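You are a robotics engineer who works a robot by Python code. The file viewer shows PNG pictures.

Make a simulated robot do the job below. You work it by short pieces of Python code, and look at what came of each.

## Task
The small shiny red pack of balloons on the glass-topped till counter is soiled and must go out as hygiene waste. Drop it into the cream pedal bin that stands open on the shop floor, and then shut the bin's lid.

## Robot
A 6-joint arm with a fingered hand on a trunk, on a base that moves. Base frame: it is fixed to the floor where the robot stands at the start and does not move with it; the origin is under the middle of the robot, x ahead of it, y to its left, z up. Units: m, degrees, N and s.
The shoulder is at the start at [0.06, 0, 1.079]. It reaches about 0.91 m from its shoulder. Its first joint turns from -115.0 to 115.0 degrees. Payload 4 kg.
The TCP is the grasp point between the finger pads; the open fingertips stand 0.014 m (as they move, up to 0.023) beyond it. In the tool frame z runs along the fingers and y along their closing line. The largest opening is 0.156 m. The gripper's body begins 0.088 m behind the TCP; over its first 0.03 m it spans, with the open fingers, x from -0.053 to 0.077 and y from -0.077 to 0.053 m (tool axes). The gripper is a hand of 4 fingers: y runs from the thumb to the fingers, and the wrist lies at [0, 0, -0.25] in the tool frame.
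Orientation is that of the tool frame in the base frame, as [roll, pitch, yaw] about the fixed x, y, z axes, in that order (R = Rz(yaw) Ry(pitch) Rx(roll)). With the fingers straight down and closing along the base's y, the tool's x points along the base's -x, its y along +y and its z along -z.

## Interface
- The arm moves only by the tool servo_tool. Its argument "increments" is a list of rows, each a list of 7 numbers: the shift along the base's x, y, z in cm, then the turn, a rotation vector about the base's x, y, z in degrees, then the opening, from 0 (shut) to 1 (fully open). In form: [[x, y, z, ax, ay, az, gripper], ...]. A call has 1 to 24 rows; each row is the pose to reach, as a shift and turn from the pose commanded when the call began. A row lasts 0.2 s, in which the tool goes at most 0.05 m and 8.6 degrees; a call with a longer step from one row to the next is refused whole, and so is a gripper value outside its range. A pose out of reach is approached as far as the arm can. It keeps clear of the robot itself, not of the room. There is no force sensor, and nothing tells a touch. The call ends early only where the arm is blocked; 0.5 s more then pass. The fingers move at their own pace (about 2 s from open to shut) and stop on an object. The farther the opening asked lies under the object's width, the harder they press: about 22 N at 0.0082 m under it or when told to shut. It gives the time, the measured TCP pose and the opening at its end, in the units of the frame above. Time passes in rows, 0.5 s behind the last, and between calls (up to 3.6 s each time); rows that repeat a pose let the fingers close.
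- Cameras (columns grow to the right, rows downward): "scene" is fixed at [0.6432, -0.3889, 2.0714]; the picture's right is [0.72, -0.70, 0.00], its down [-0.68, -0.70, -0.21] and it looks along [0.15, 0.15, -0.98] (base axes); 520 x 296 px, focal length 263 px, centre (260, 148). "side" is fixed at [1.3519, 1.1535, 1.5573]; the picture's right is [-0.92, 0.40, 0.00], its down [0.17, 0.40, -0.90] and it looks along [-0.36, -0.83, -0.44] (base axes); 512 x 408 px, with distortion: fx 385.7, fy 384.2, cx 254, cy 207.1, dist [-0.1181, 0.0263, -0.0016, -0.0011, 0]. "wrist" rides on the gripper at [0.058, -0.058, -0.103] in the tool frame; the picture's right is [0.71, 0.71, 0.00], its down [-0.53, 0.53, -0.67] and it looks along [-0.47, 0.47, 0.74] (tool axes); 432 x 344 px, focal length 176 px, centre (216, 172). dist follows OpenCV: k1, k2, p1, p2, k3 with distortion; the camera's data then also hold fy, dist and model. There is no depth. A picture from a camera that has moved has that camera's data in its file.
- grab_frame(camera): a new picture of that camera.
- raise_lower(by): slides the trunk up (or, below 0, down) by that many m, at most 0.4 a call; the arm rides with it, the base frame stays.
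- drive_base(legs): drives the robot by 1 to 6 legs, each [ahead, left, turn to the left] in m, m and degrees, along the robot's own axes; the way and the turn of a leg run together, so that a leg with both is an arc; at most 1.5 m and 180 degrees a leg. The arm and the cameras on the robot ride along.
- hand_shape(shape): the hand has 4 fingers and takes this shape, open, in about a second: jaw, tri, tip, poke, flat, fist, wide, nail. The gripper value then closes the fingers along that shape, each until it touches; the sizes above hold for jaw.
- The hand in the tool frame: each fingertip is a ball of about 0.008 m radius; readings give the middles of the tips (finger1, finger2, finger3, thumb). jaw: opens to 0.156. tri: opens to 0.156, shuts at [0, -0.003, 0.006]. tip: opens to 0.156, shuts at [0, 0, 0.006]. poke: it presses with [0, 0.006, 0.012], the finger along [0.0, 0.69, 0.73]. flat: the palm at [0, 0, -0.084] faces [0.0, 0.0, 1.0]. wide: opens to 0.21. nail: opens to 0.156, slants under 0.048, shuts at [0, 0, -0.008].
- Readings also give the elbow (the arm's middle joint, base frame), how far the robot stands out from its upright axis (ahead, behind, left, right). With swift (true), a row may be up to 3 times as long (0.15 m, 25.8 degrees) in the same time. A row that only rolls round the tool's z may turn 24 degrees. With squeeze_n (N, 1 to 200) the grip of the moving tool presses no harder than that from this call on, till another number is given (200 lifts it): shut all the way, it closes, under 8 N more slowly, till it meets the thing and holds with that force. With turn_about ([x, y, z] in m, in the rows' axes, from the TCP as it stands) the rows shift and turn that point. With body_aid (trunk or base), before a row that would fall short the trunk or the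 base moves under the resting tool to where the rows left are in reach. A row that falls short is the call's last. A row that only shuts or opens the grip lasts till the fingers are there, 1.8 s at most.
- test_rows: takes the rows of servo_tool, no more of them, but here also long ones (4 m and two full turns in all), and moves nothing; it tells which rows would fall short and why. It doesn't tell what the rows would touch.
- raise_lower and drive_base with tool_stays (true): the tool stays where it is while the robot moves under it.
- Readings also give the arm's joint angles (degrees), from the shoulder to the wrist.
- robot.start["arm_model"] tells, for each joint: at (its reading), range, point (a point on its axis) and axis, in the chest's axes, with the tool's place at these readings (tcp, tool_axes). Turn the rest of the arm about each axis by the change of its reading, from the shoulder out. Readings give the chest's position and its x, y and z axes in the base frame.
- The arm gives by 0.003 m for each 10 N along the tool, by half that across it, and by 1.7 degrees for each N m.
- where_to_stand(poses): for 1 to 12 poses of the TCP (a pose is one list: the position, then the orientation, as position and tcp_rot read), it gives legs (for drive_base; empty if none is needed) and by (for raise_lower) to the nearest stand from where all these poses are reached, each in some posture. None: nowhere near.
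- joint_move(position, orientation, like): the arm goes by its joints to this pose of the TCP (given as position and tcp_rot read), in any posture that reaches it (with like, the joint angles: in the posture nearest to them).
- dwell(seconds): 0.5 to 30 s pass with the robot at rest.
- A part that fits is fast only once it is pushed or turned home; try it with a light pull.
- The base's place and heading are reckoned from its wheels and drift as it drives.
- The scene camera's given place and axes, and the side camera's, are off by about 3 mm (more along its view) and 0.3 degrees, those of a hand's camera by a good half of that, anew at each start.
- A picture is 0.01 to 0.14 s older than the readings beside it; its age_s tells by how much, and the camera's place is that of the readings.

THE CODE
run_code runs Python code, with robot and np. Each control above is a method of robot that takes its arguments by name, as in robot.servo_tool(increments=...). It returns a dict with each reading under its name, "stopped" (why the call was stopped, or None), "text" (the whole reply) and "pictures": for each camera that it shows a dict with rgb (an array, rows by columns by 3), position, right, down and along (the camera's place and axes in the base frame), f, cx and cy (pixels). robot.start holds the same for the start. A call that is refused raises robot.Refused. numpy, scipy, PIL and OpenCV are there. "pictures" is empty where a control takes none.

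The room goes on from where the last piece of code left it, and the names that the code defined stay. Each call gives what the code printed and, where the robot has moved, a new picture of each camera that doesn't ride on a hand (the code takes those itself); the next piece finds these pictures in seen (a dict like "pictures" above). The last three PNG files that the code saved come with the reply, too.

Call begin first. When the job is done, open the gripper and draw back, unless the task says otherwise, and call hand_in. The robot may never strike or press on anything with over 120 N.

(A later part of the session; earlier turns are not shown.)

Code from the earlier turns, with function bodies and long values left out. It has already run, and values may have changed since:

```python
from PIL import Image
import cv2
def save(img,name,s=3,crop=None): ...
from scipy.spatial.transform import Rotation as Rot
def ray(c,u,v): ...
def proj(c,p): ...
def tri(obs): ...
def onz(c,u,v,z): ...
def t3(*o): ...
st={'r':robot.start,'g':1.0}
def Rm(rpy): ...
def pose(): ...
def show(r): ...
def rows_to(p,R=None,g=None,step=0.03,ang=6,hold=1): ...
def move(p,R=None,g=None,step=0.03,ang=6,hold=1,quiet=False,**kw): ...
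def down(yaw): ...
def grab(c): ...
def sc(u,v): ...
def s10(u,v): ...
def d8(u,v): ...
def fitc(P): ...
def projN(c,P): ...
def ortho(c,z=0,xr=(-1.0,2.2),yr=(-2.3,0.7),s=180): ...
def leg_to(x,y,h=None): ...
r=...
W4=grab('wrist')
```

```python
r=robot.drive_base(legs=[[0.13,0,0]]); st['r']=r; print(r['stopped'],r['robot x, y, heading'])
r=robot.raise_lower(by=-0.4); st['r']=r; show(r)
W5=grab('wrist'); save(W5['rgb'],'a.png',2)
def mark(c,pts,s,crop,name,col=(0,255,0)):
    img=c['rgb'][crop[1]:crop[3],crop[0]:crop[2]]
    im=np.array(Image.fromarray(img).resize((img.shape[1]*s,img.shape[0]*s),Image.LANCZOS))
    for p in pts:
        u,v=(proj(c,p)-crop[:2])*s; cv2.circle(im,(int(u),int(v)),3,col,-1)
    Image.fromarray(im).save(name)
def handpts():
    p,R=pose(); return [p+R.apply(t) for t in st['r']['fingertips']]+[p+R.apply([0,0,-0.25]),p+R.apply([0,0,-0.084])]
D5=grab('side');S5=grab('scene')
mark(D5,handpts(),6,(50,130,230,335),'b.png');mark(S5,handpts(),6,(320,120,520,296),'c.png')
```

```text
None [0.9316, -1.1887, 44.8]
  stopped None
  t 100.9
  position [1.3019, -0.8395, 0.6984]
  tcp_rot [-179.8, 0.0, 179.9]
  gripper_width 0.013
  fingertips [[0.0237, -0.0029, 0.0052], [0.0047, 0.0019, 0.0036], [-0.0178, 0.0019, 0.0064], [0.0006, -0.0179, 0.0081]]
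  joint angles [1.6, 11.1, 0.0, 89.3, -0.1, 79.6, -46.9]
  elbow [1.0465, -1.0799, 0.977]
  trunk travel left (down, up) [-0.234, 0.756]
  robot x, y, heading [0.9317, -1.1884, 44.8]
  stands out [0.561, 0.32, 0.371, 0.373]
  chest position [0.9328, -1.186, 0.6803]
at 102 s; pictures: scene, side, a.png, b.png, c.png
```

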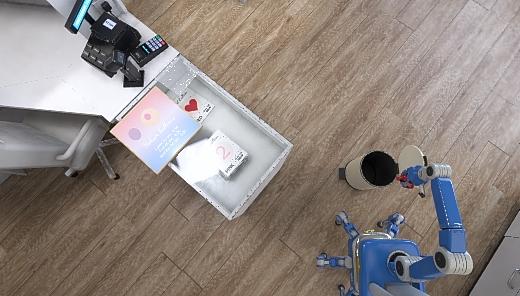

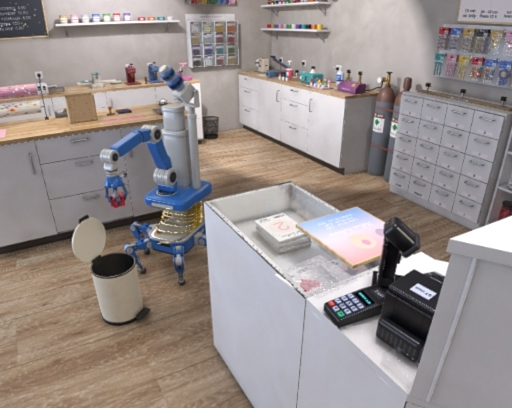

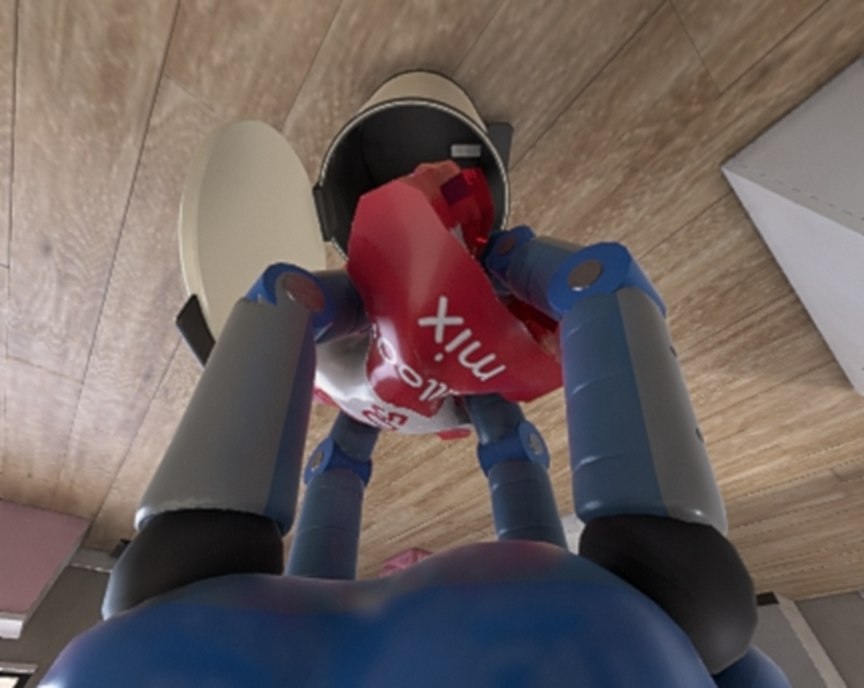

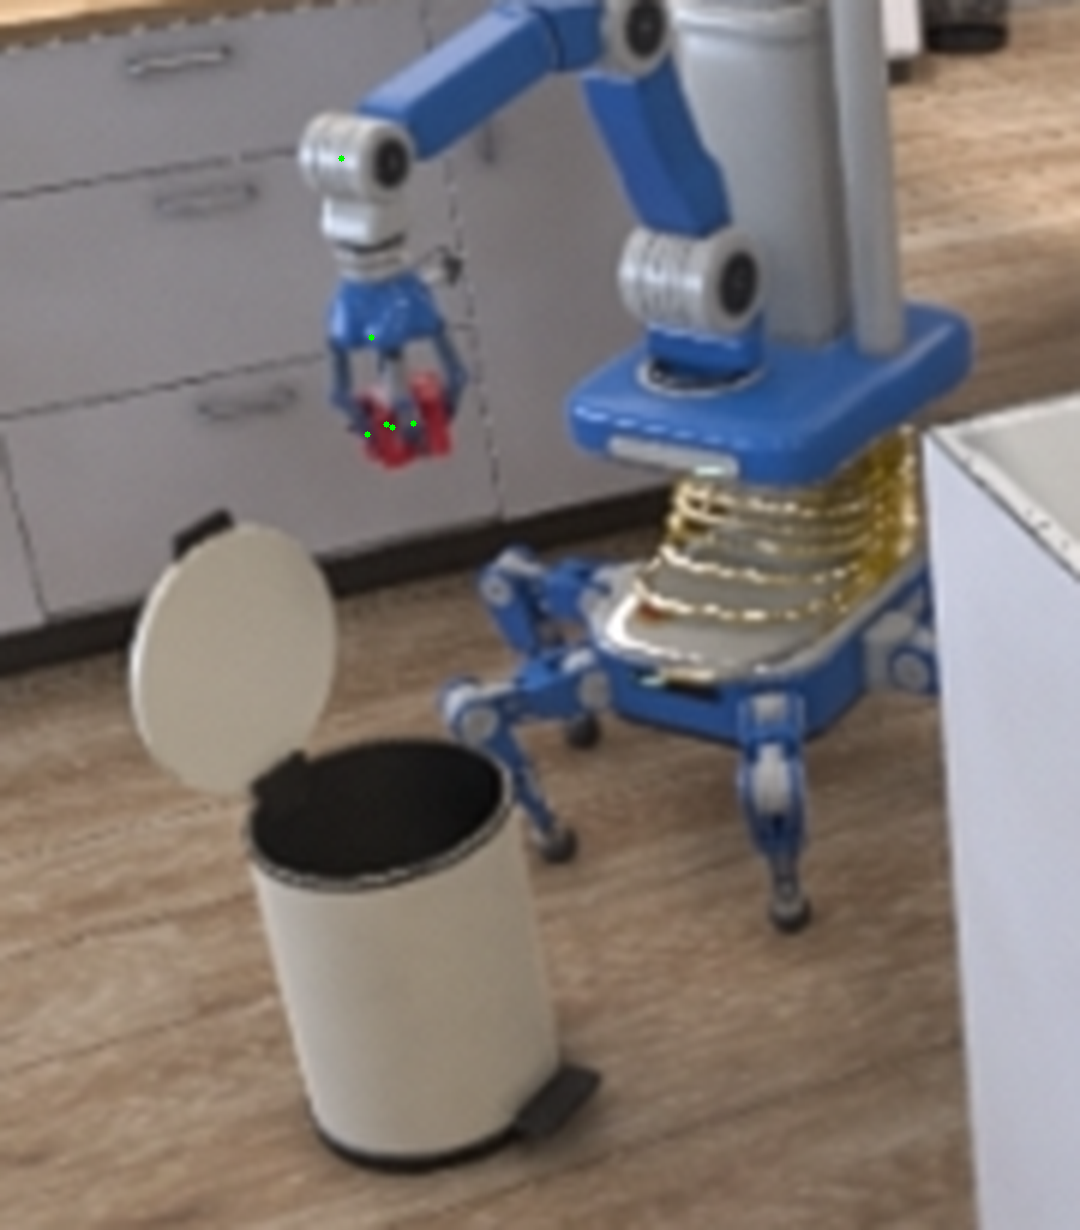

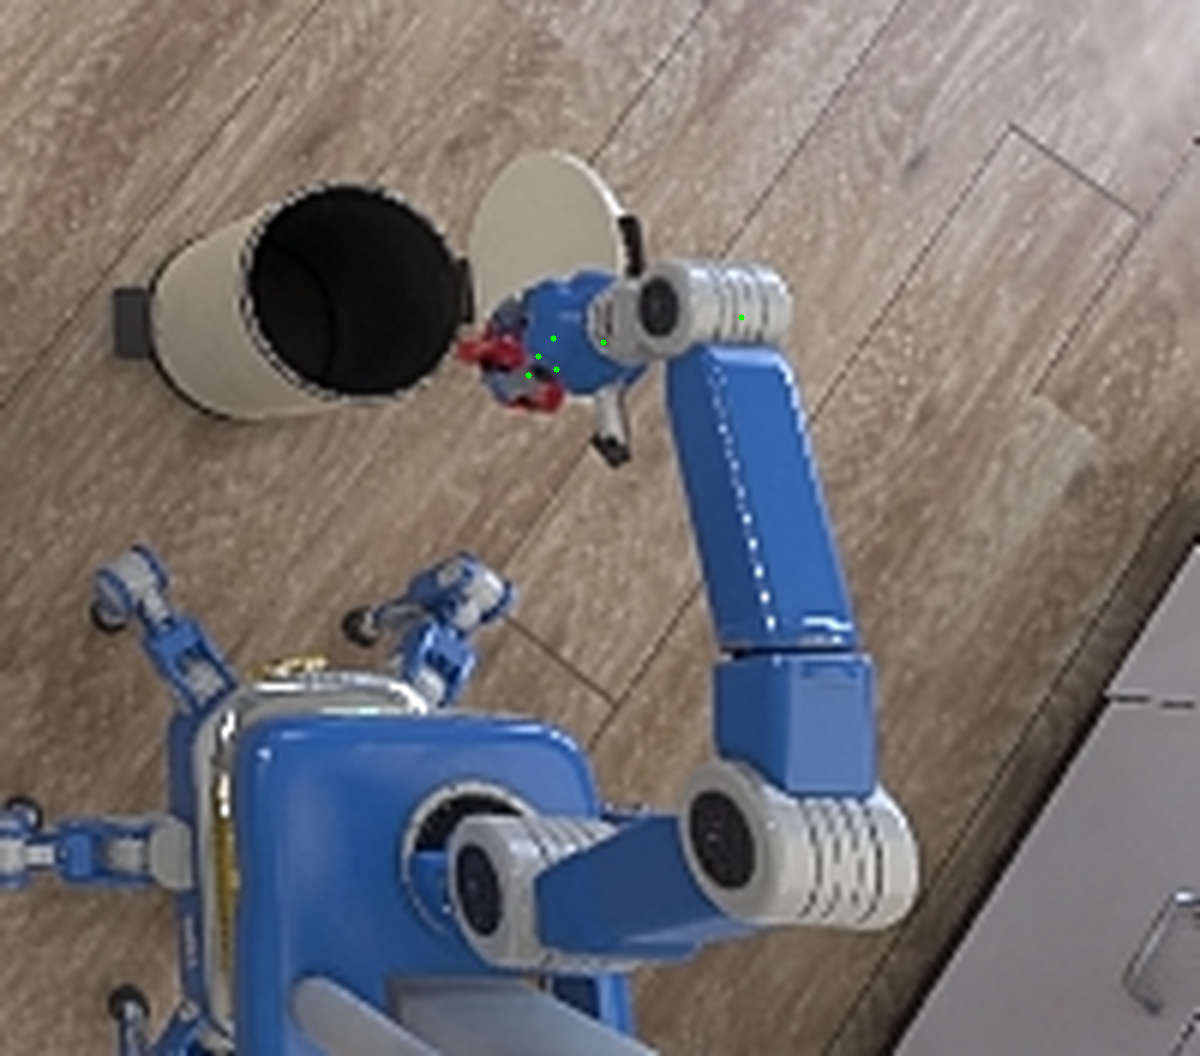

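```python
save(W5['rgb'],'a.png',8,(80,20,270,190))
pts=[(322,175),(332,145),(360,115),(410,99),(460,111),(492,143),(506,185),(505,215),(338,250)]
for z in (0.345,0.355,0.365):
    print(z,fitc([onz(W5,u/2,v/2,z) for u,v in pts]))
```

```text
0.345 (array([ 1.3865, -0.7903]), np.float64(0.1202956176752712), np.float64(0.0011203524281240855))
0.355 (array([ 1.3834, -0.7926]), np.float64(0.1176592903100499), np.float64(0.0010957994492039591))
0.365 (array([ 1.3803, -0.795 ]), np.float64(0.11502296294482085), np.float64(0.0010712464702838814))
at 102 s; pictures: a.png
```

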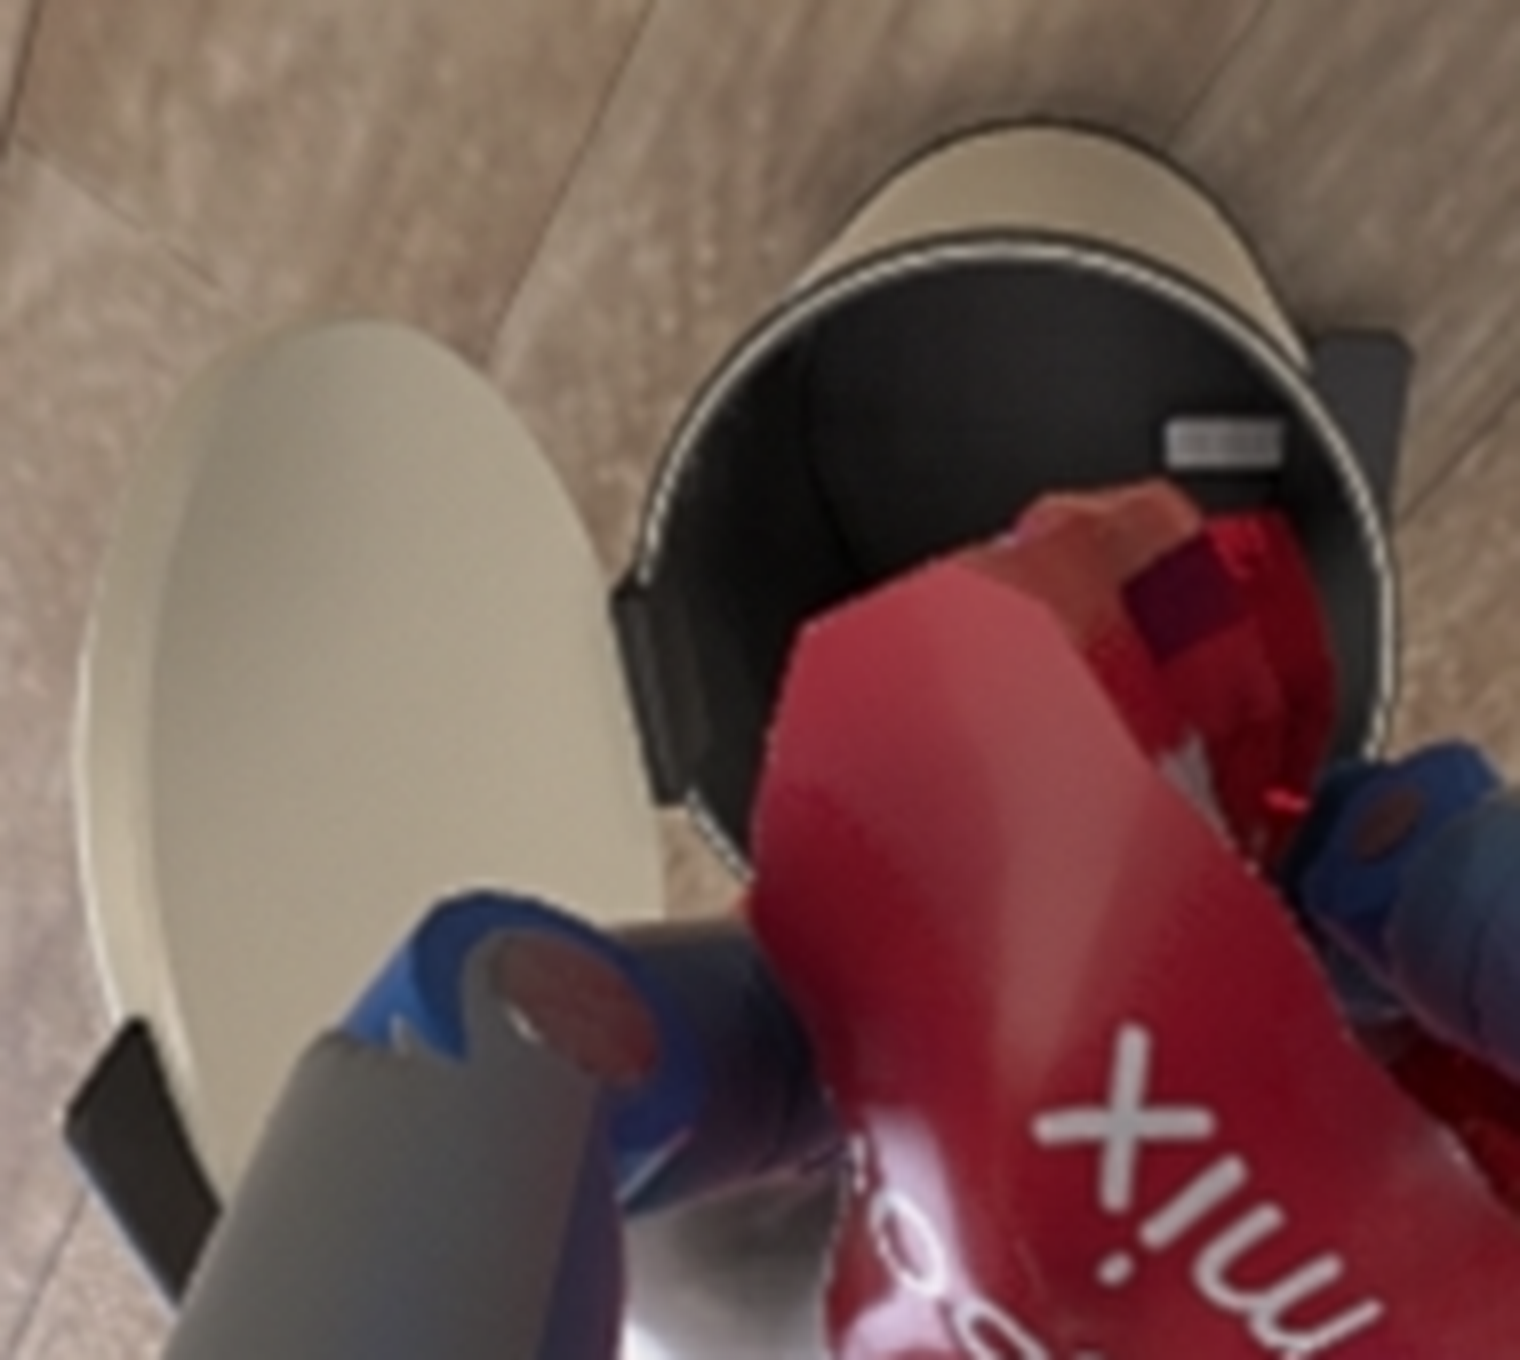

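```python
B=np.array([1.3834,-0.7926,0.355])
r=robot.raise_lower(by=-0.04); st['r']=r
r=move([B[0],B[1],0.66],down(0),step=0.025,quiet=True)
r=move([B[0],B[1],0.44],down(0),step=0.025)
W6=grab('wrist'); save(W6['rgb'],'a.png',3)
D5=grab('side');S5=grab('scene')
save(D5['rgb'],'b.png',6,(50,160,200,335));save(S5['rgb'],'c.png',6,(320,120,480,250))
```

```text
stopped None
  t 111.5
  position [1.3829, -0.7943, 0.4374]
  tcp_rot [179.8, 0.2, 179.9]
  gripper_width 0.013
  fingertips [[0.0237, -0.0029, 0.0052], [0.0047, 0.0019, 0.0036], [-0.0178, 0.0019, 0.0064], [0.0006, -0.0179, 0.0081]]
  joint angles [3.9, 39.6, 0.0, 84.7, 0.0, 55.3, -49.2]
  elbow [1.1471, -0.9965, 0.8562]
  trunk travel left (down, up) [-0.194, 0.796]
  robot x, y, heading [0.9317, -1.1885, 44.8]
  stands out [0.65, 0.32, 0.371, 0.373]
  chest position [0.9327, -1.1853, 0.6397]
at 113 s; pictures: scene, side, a.png, b.png, c.png
```

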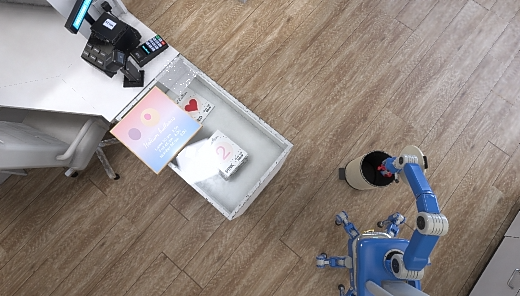

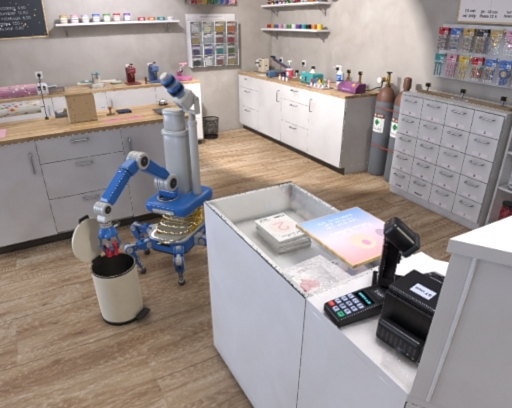

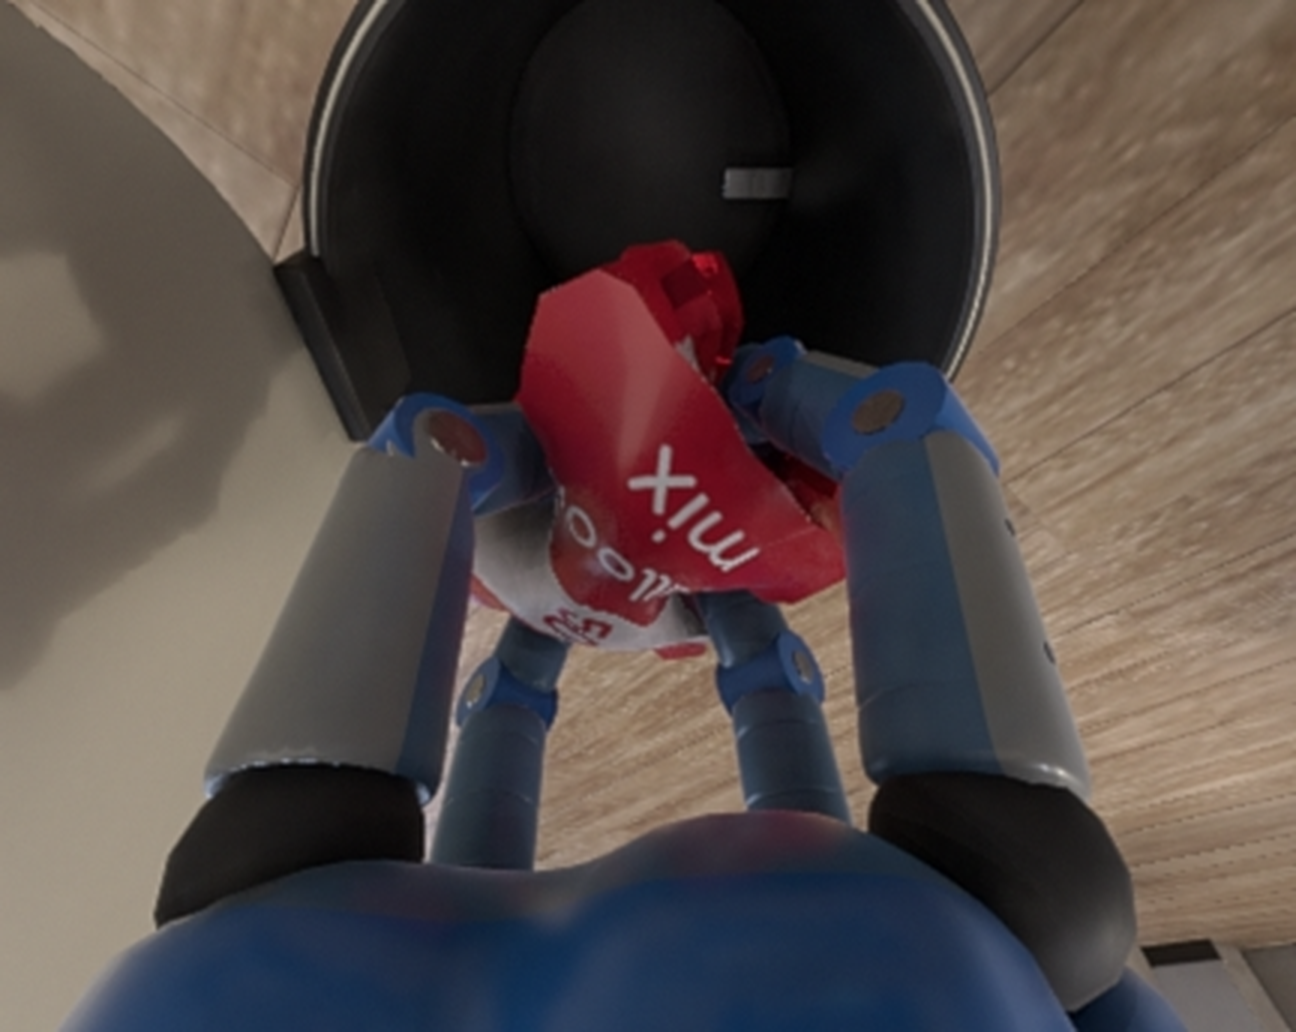

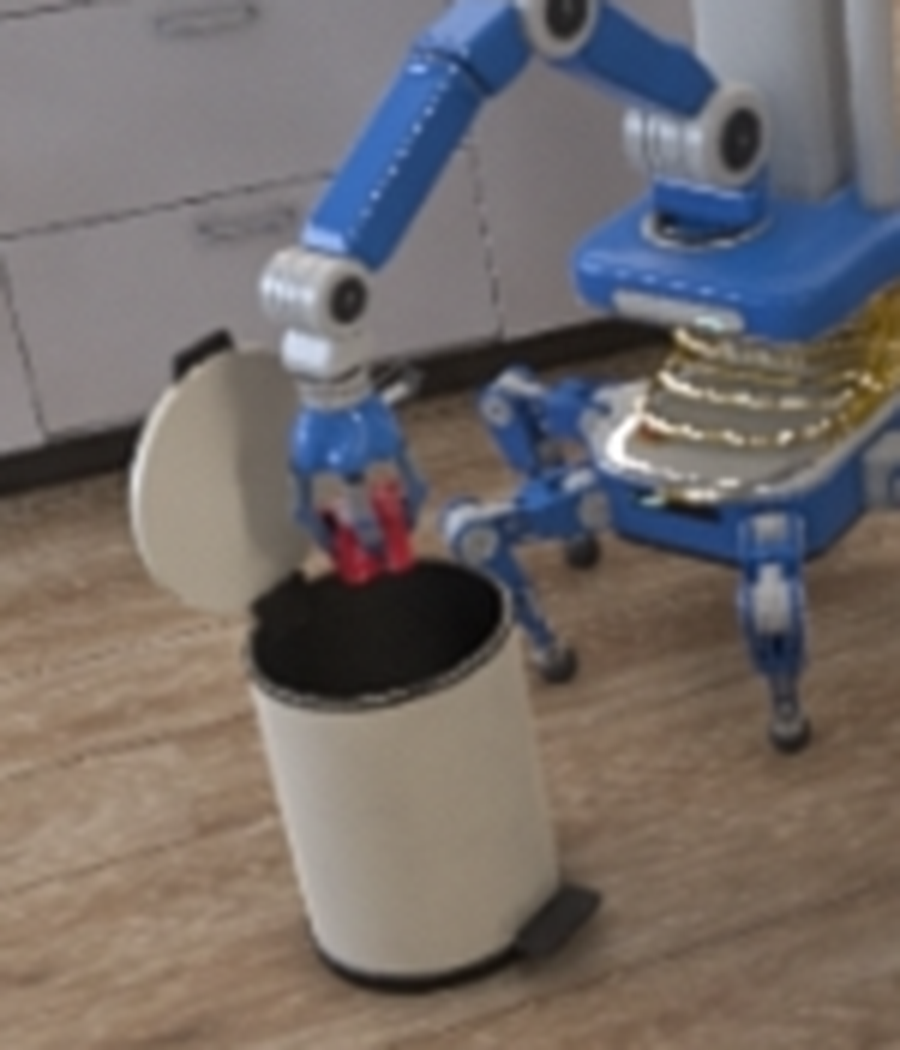

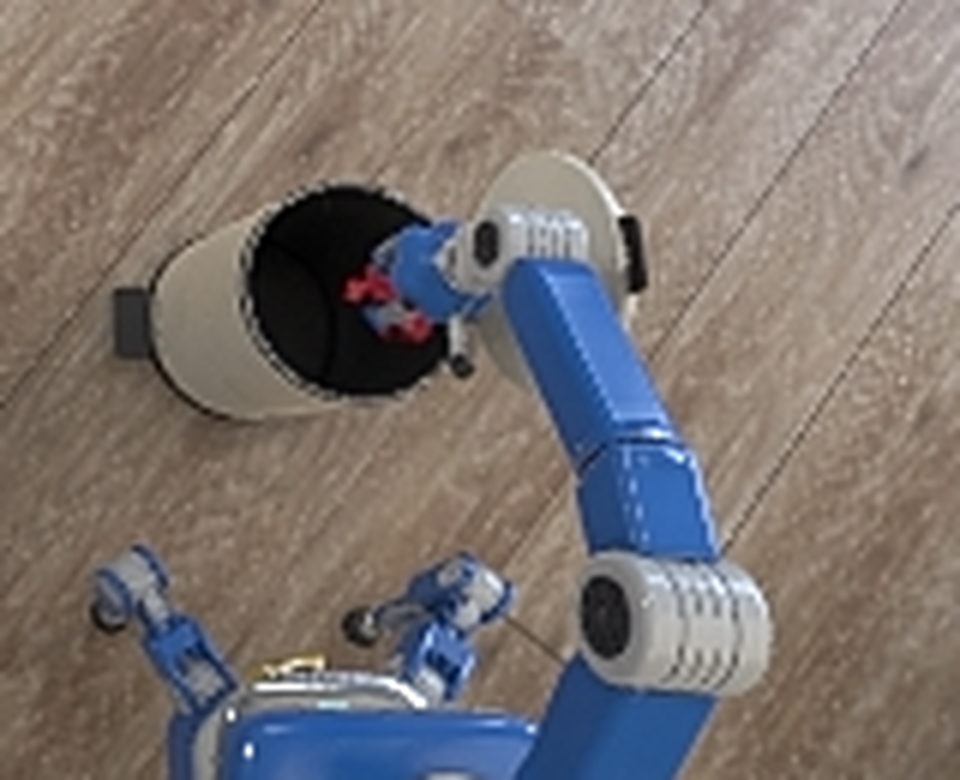

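```python
pts=[(378,5),(335,90),(318,160),(314,230),(925,8),(965,80),(988,170),(985,270),(955,370)]
cc,rr,e=fitc([onz(W6,u/3,v/3,0.355) for u,v in pts]);print(cc,rr,e)
assert np.linalg.norm(cc-B[:2])<0.012
B[:2]=(cc+B[:2])/2
r=move([B[0],B[1],0.315],down(0),step=0.02)
if not r['stopped']:
    r=robot.servo_tool(increments=[[0,0,0,0,0,0,0.8]]*8); st['r']=r; st['g']=0.8; show(r)
W7=grab('wrist'); save(W7['rgb'],'a.png',3)
D5=grab('side')
save(D5['rgb'],'b.png',6,(50,160,200,335))
```

```text
[ 1.385  -0.7887] 0.11594072734148686 0.00023648527738404754
  stopped None
  t 118.9
  position [1.3849, -0.7887, 0.3151]
  tcp_rot [179.8, 0.2, 179.9]
  gripper_width 0.013
  fingertips [[0.0237, -0.0029, 0.0052], [0.0047, 0.0019, 0.0036], [-0.0178, 0.0019, 0.0064], [0.0006, -0.0179, 0.0081]]
  joint angles [3.7, 53.7, 0.0, 82.7, 0.0, 43.2, -49.0]
  elbow [1.1804, -0.9679, 0.794]
  trunk travel left (down, up) [-0.194, 0.796]
  robot x, y, heading [0.9317, -1.1885, 44.8]
  stands out [0.654, 0.32, 0.371, 0.373]
  chest position [0.9328, -1.1853, 0.6396]
  stopped None
  t 121.8
  position [1.3846, -0.7888, 0.3152]
  tcp_rot [179.8, -0.1, -179.9]
  gripper_width 0.1236
  fingertips [[0.0699, 0.0006, 0.0075], [-0.0001, 0.0699, 0.0076], [-0.0702, -0.0001, 0.0056], [0.0004, -0.0701, 0.0067]]
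  joint angles [3.8, 53.9, 0.0, 82.4, 0.4, 43.7, -49.7]
  elbow [1.1849, -0.9658, 0.7941]
  trunk travel left (down, up) [-0.194, 0.796]
  robot x, y, heading [0.9317, -1.1884, 44.8]
  stands out [0.668, 0.32, 0.371, 0.373]
  chest position [0.9328, -1.1852, 0.6396]
at 122 s; pictures: scene, side, a.png, b.png
```

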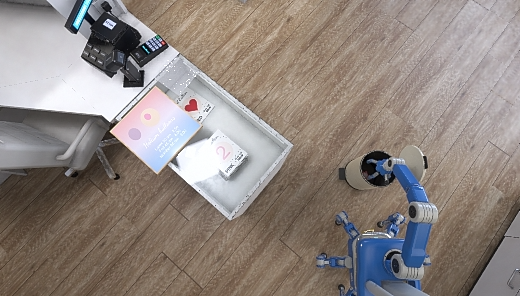

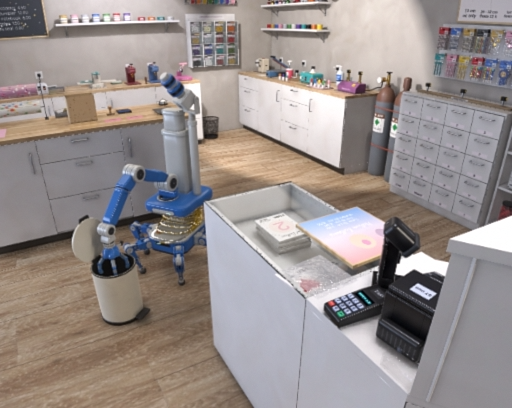

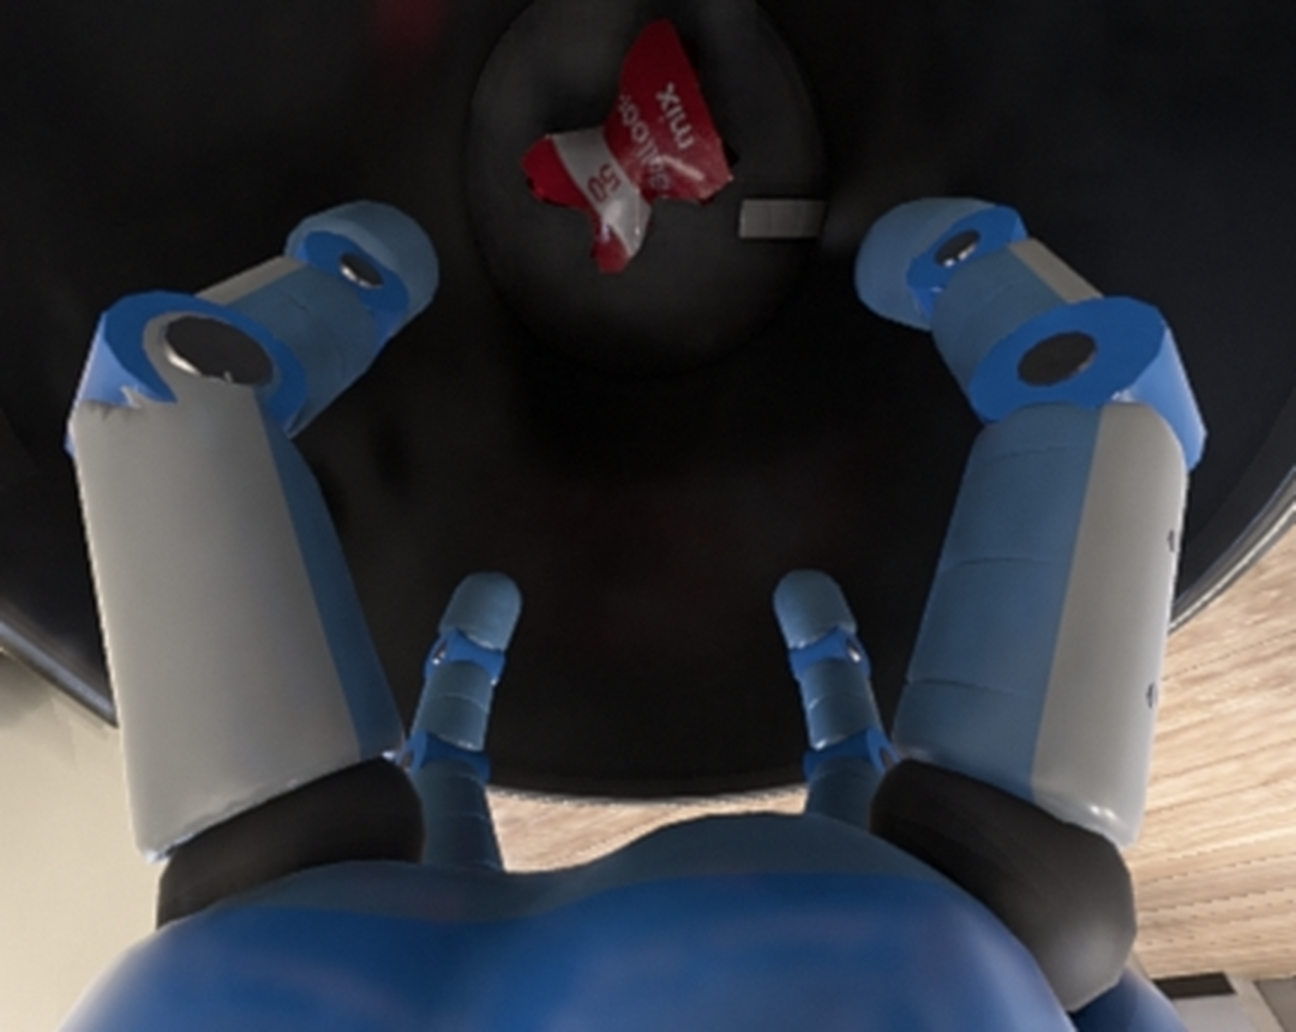

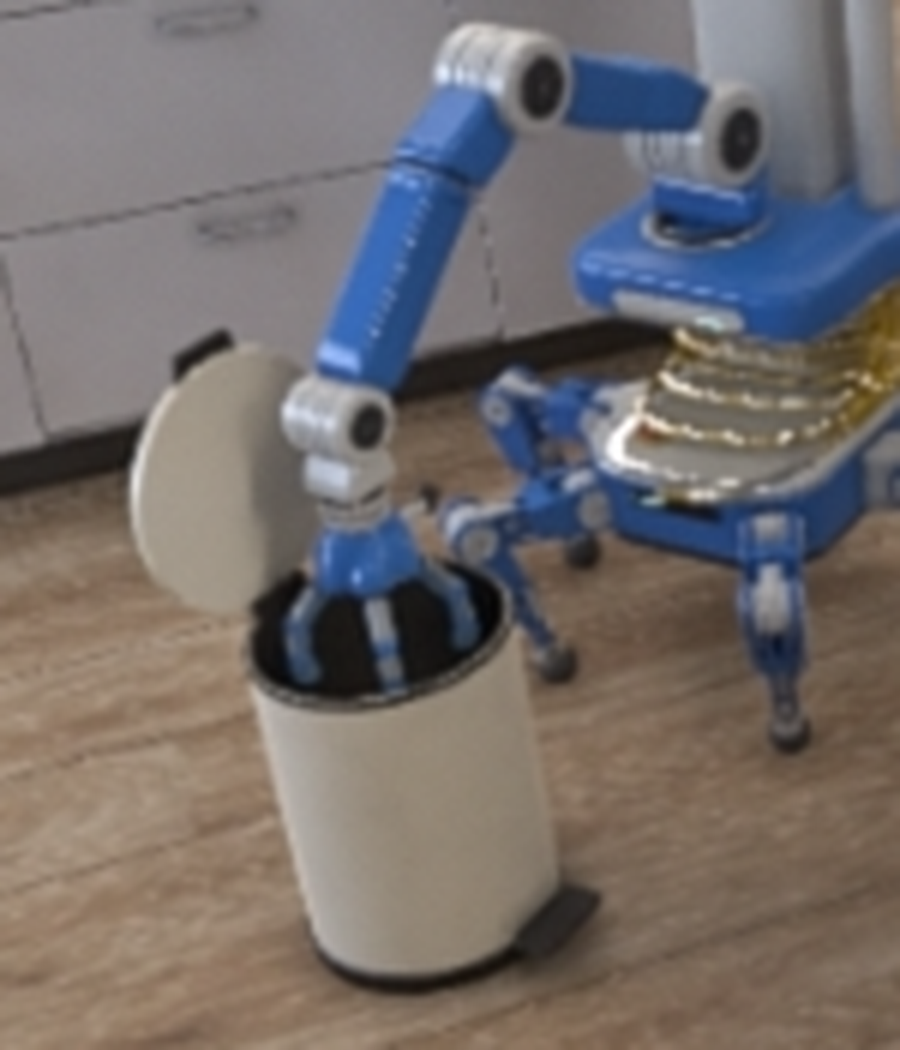

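```python
r=move([B[0],B[1],0.45],down(0),g=0.7,step=0.025,quiet=True)
r=move([B[0],B[1],0.72],down(0),step=0.035,quiet=True)
U=np.array([0.7071,-0.7071,0]);V=np.array([0.7071,0.7071,0]);Z=np.array([0,0,1.0])
r=move(np.r_[B[:2],0.74]+0.14*U-0.08*V,down(0),g=1.0,step=0.03)
W8=grab('wrist'); save(W8['rgb'],'a.png',3)
```

```text
stopped None
  t 127.4
  position [1.4265, -0.9464, 0.7395]
  tcp_rot [-179.9, 0.0, 179.8]
  gripper_width 0.1549
  fingertips [[0.0859, -0.0004, 0.0064], [-0.0001, 0.0856, 0.0059], [-0.0853, -0.0002, 0.0068], [0.0002, -0.0852, 0.0066]]
  joint angles [21.1, 21.7, 0.0, 61.8, 0.0, 96.6, -66.3]
  elbow [1.1124, -1.0816, 0.9151]
  trunk travel left (down, up) [-0.194, 0.796]
  robot x, y, heading [0.9317, -1.1884, 44.8]
  stands out [0.592, 0.32, 0.371, 0.373]
  chest position [0.9328, -1.1853, 0.6396]
at 127 s; pictures: scene, side, a.png
```

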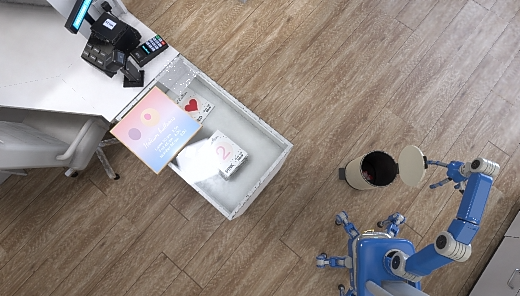

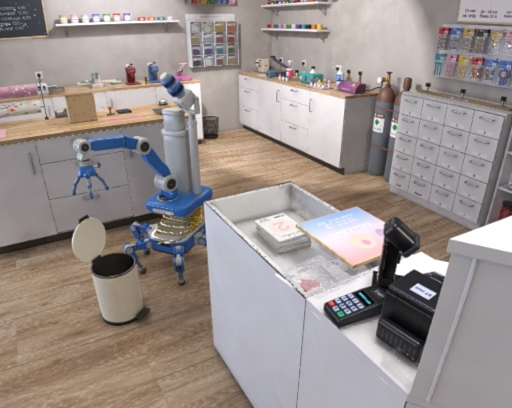

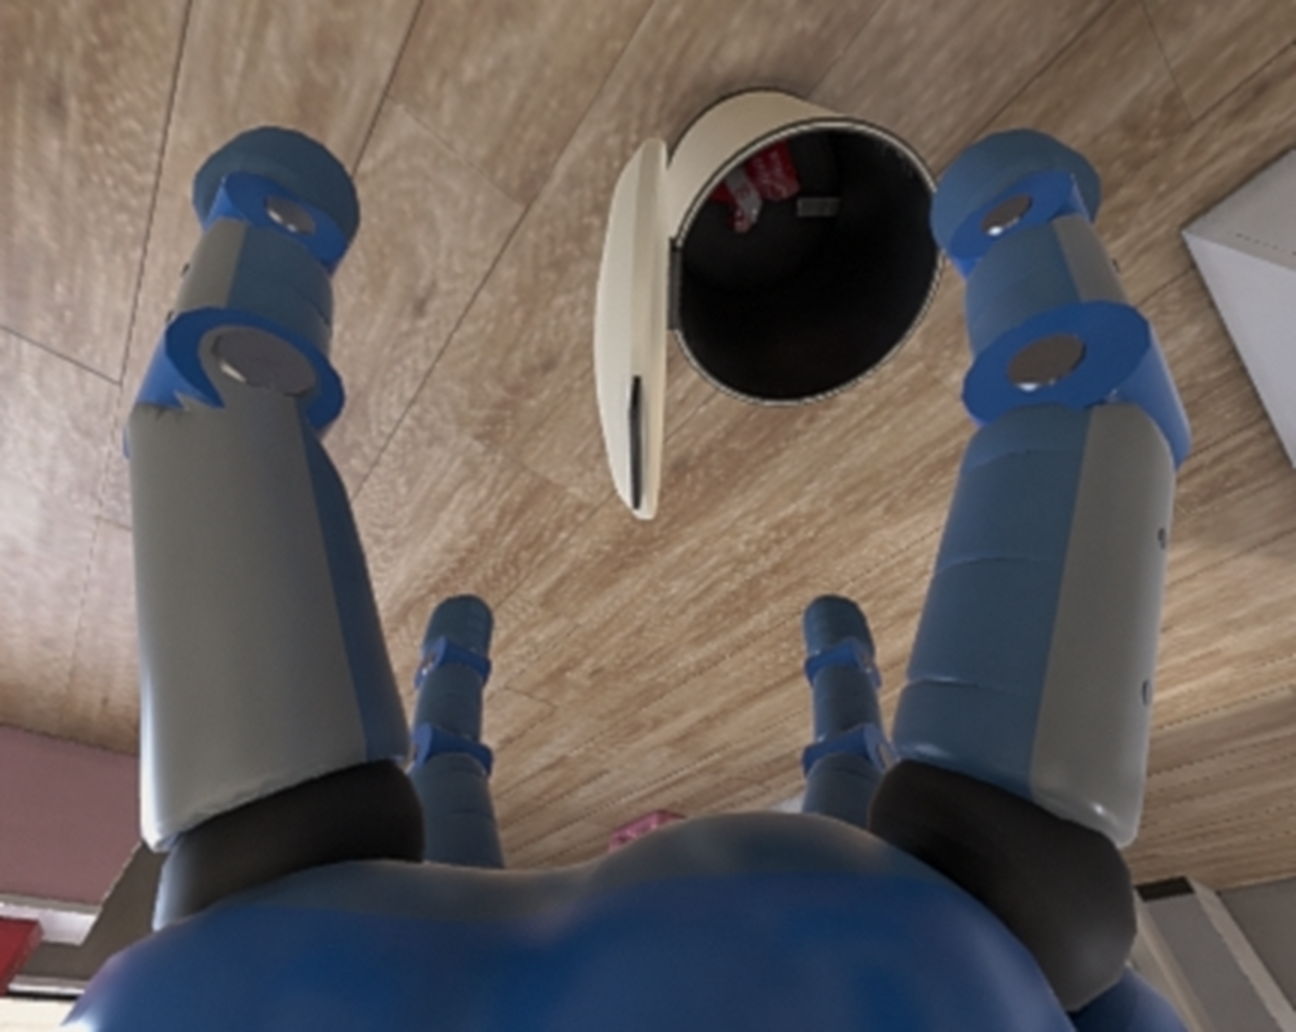

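```python
def uvz(p): d=p-np.r_[B[:2],0]; return np.array([d@U,d@V,p[2]])
p,e=tri([(W8,637/3,377/3),(W5,80+67/8,20+1120/8)]);print('tab near top',uvz(p),e)
p,e=tri([(W8,671/3,238/3),(W5,80+612/8,20+595/8),(W6,276/3,266/3)]);print('hinge near',uvz(p),e)
p,e=tri([(W8,670/3,329/3),(W5,80+660/8,20+803/8),(W6,352/3,440/3)]);print('hinge far',uvz(p),e)
print('tab far',uvz(onz(W8,637/3,507/3,0.62)),'near',uvz(onz(W8,637/3,377/3,0.62)))
print('dome',uvz(onz(W8,595/3,330/3,0.49)),'inner',uvz(onz(W8,666/3,330/3,0.49)),uvz(onz(W8,666/3,330/3,0.6)))
print(fitc([onz(W8,u/3,v/3,0.355) for u,v in [(682,235),(720,172),(780,130),(840,122),(900,150),(935,270),(890,350),(830,395),(780,403),(720,385),(680,335)]]))
for k in ['side','scene']: pass
save(W8['rgb'],'a.png',7,(180,20,330,190))
```

```text
tab near top [ 0.1439 -0.0402  0.6193] [0.0064 0.0064]
hinge near [ 0.1207 -0.0342  0.3612] [0.0063 0.0028 0.0035]
hinge far [0.1202 0.0355 0.3625] [0.0006 0.0007 0.0002]
tab far [0.1469 0.0315 0.62  ] near [ 0.1454 -0.0475  0.62  ]
dome [ 0.1766 -0.0159  0.49  ] inner [ 0.1282 -0.0157  0.49  ] [ 0.1318 -0.0612  0.6   ]
(array([ 1.3874, -0.7931]), np.float64(0.11685307004164804), np.float64(0.0016290295704026866))
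at 127 s; pictures: a.png
```

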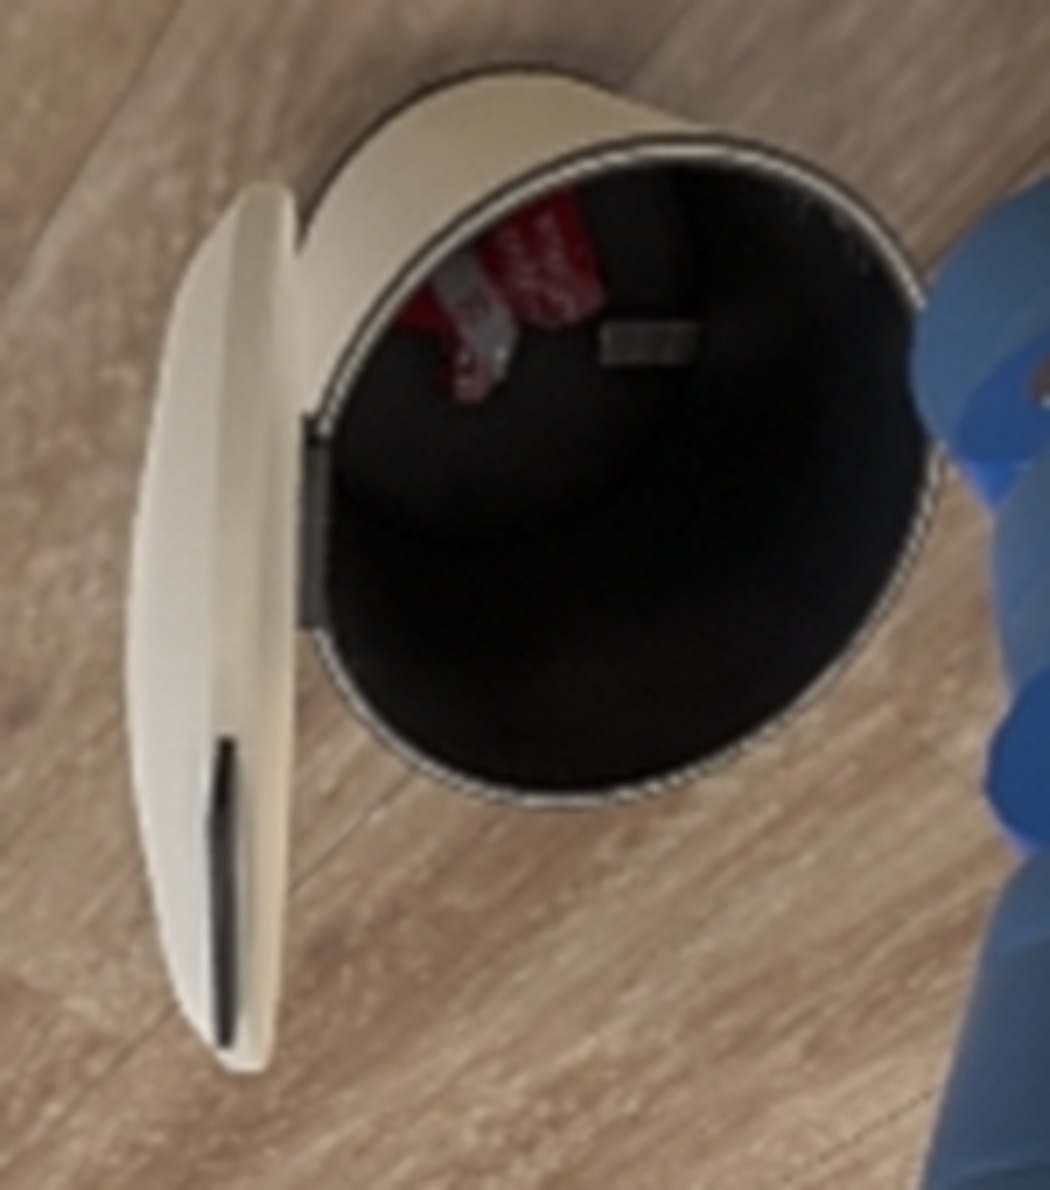

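```python
H=np.r_[B[:2],0.362]+0.12*U
def lidp(th,rho=0.21): t=np.radians(th); return H+rho*(-np.cos(t)*U+np.sin(t)*Z)
def lidR(a,f=20):
    # fingers lean by a toward -U and by f toward +V
    R=Rot.from_rotvec(U*f,degrees=True)*down(0)
    R=Rot.from_rotvec(V*a,degrees=True)*R
    return R
R=lidR(30);print('z',R.apply([0,0,1])@np.c_[U,V,Z])
pa=lidp(120,0.215);print(uvz(pa))
print(robot.test_rows(increments=[rows_to(pa+[0,0,0.16],R,0.0,step=1,ang=100,hold=0)[0],rows_to(pa,R,0.0,step=1,ang=100,hold=0)[0],rows_to(lidp(70),R,0.0,step=1,ang=100,hold=0)[0],rows_to(lidp(15),lidR(5,10),0.0,step=1,ang=100,hold=0)[0]])['text'])
```

```text
z [-0.4698  0.342  -0.8138]
[ 0.2275 -0.      0.5482]
every row is in reach
fingertips at the last pose, as now bent (base frame): [[1.239, -0.73, 0.405], [1.325, -0.647, 0.426], [1.41, -0.733, 0.416], [1.325, -0.816, 0.394]]
at 127 s; pictures: scene, side
```

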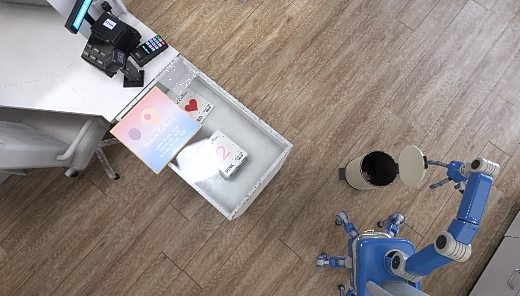

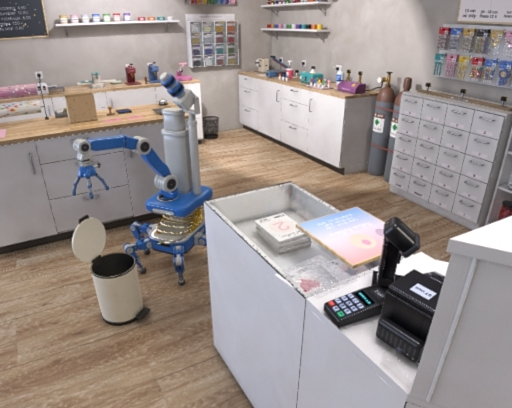

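```python
r=robot.servo_tool(increments=[[0,0,0,0,0,0,0.0]]*2,squeeze_n=20); st['r']=r; st['g']=0.0
r=move(pa+[0,0,0.15],lidR(30),step=0.025,ang=5,quiet=True)
print(r['gripper_width'])
r=move(pa,lidR(30),step=0.02)
W9=grab('wrist'); save(W9['rgb'],'a.png',2.5)
D5=grab('side');S5=grab('scene')
save(D5['rgb'],'b.png',6,(20,140,200,335));save(S5['rgb'],'c.png',6,(330,110,510,250))
```

```text
0.0
  stopped None
  t 137.2
  position [1.5456, -0.9507, 0.5464]
  tcp_rot [145.1, -8.1, 177.2]
  gripper_width 0.0
  fingertips [[0.0066, -0.0014, 0.0066], [-0.0006, 0.0066, 0.0065], [-0.007, -0.0005, 0.0071], [-0.0003, -0.008, 0.007]]
  joint angles [40.0, 46.8, 0.0, 61.6, 36.6, 77.5, -90.1]
  elbow [1.2262, -1.1254, 0.8264]
  trunk travel left (down, up) [-0.194, 0.796]
  robot x, y, heading [0.9317, -1.1884, 44.8]
  stands out [0.629, 0.32, 0.372, 0.446]
  chest position [0.9327, -1.1853, 0.6396]
at 137 s; pictures: scene, side, a.png, b.png, c.png
```

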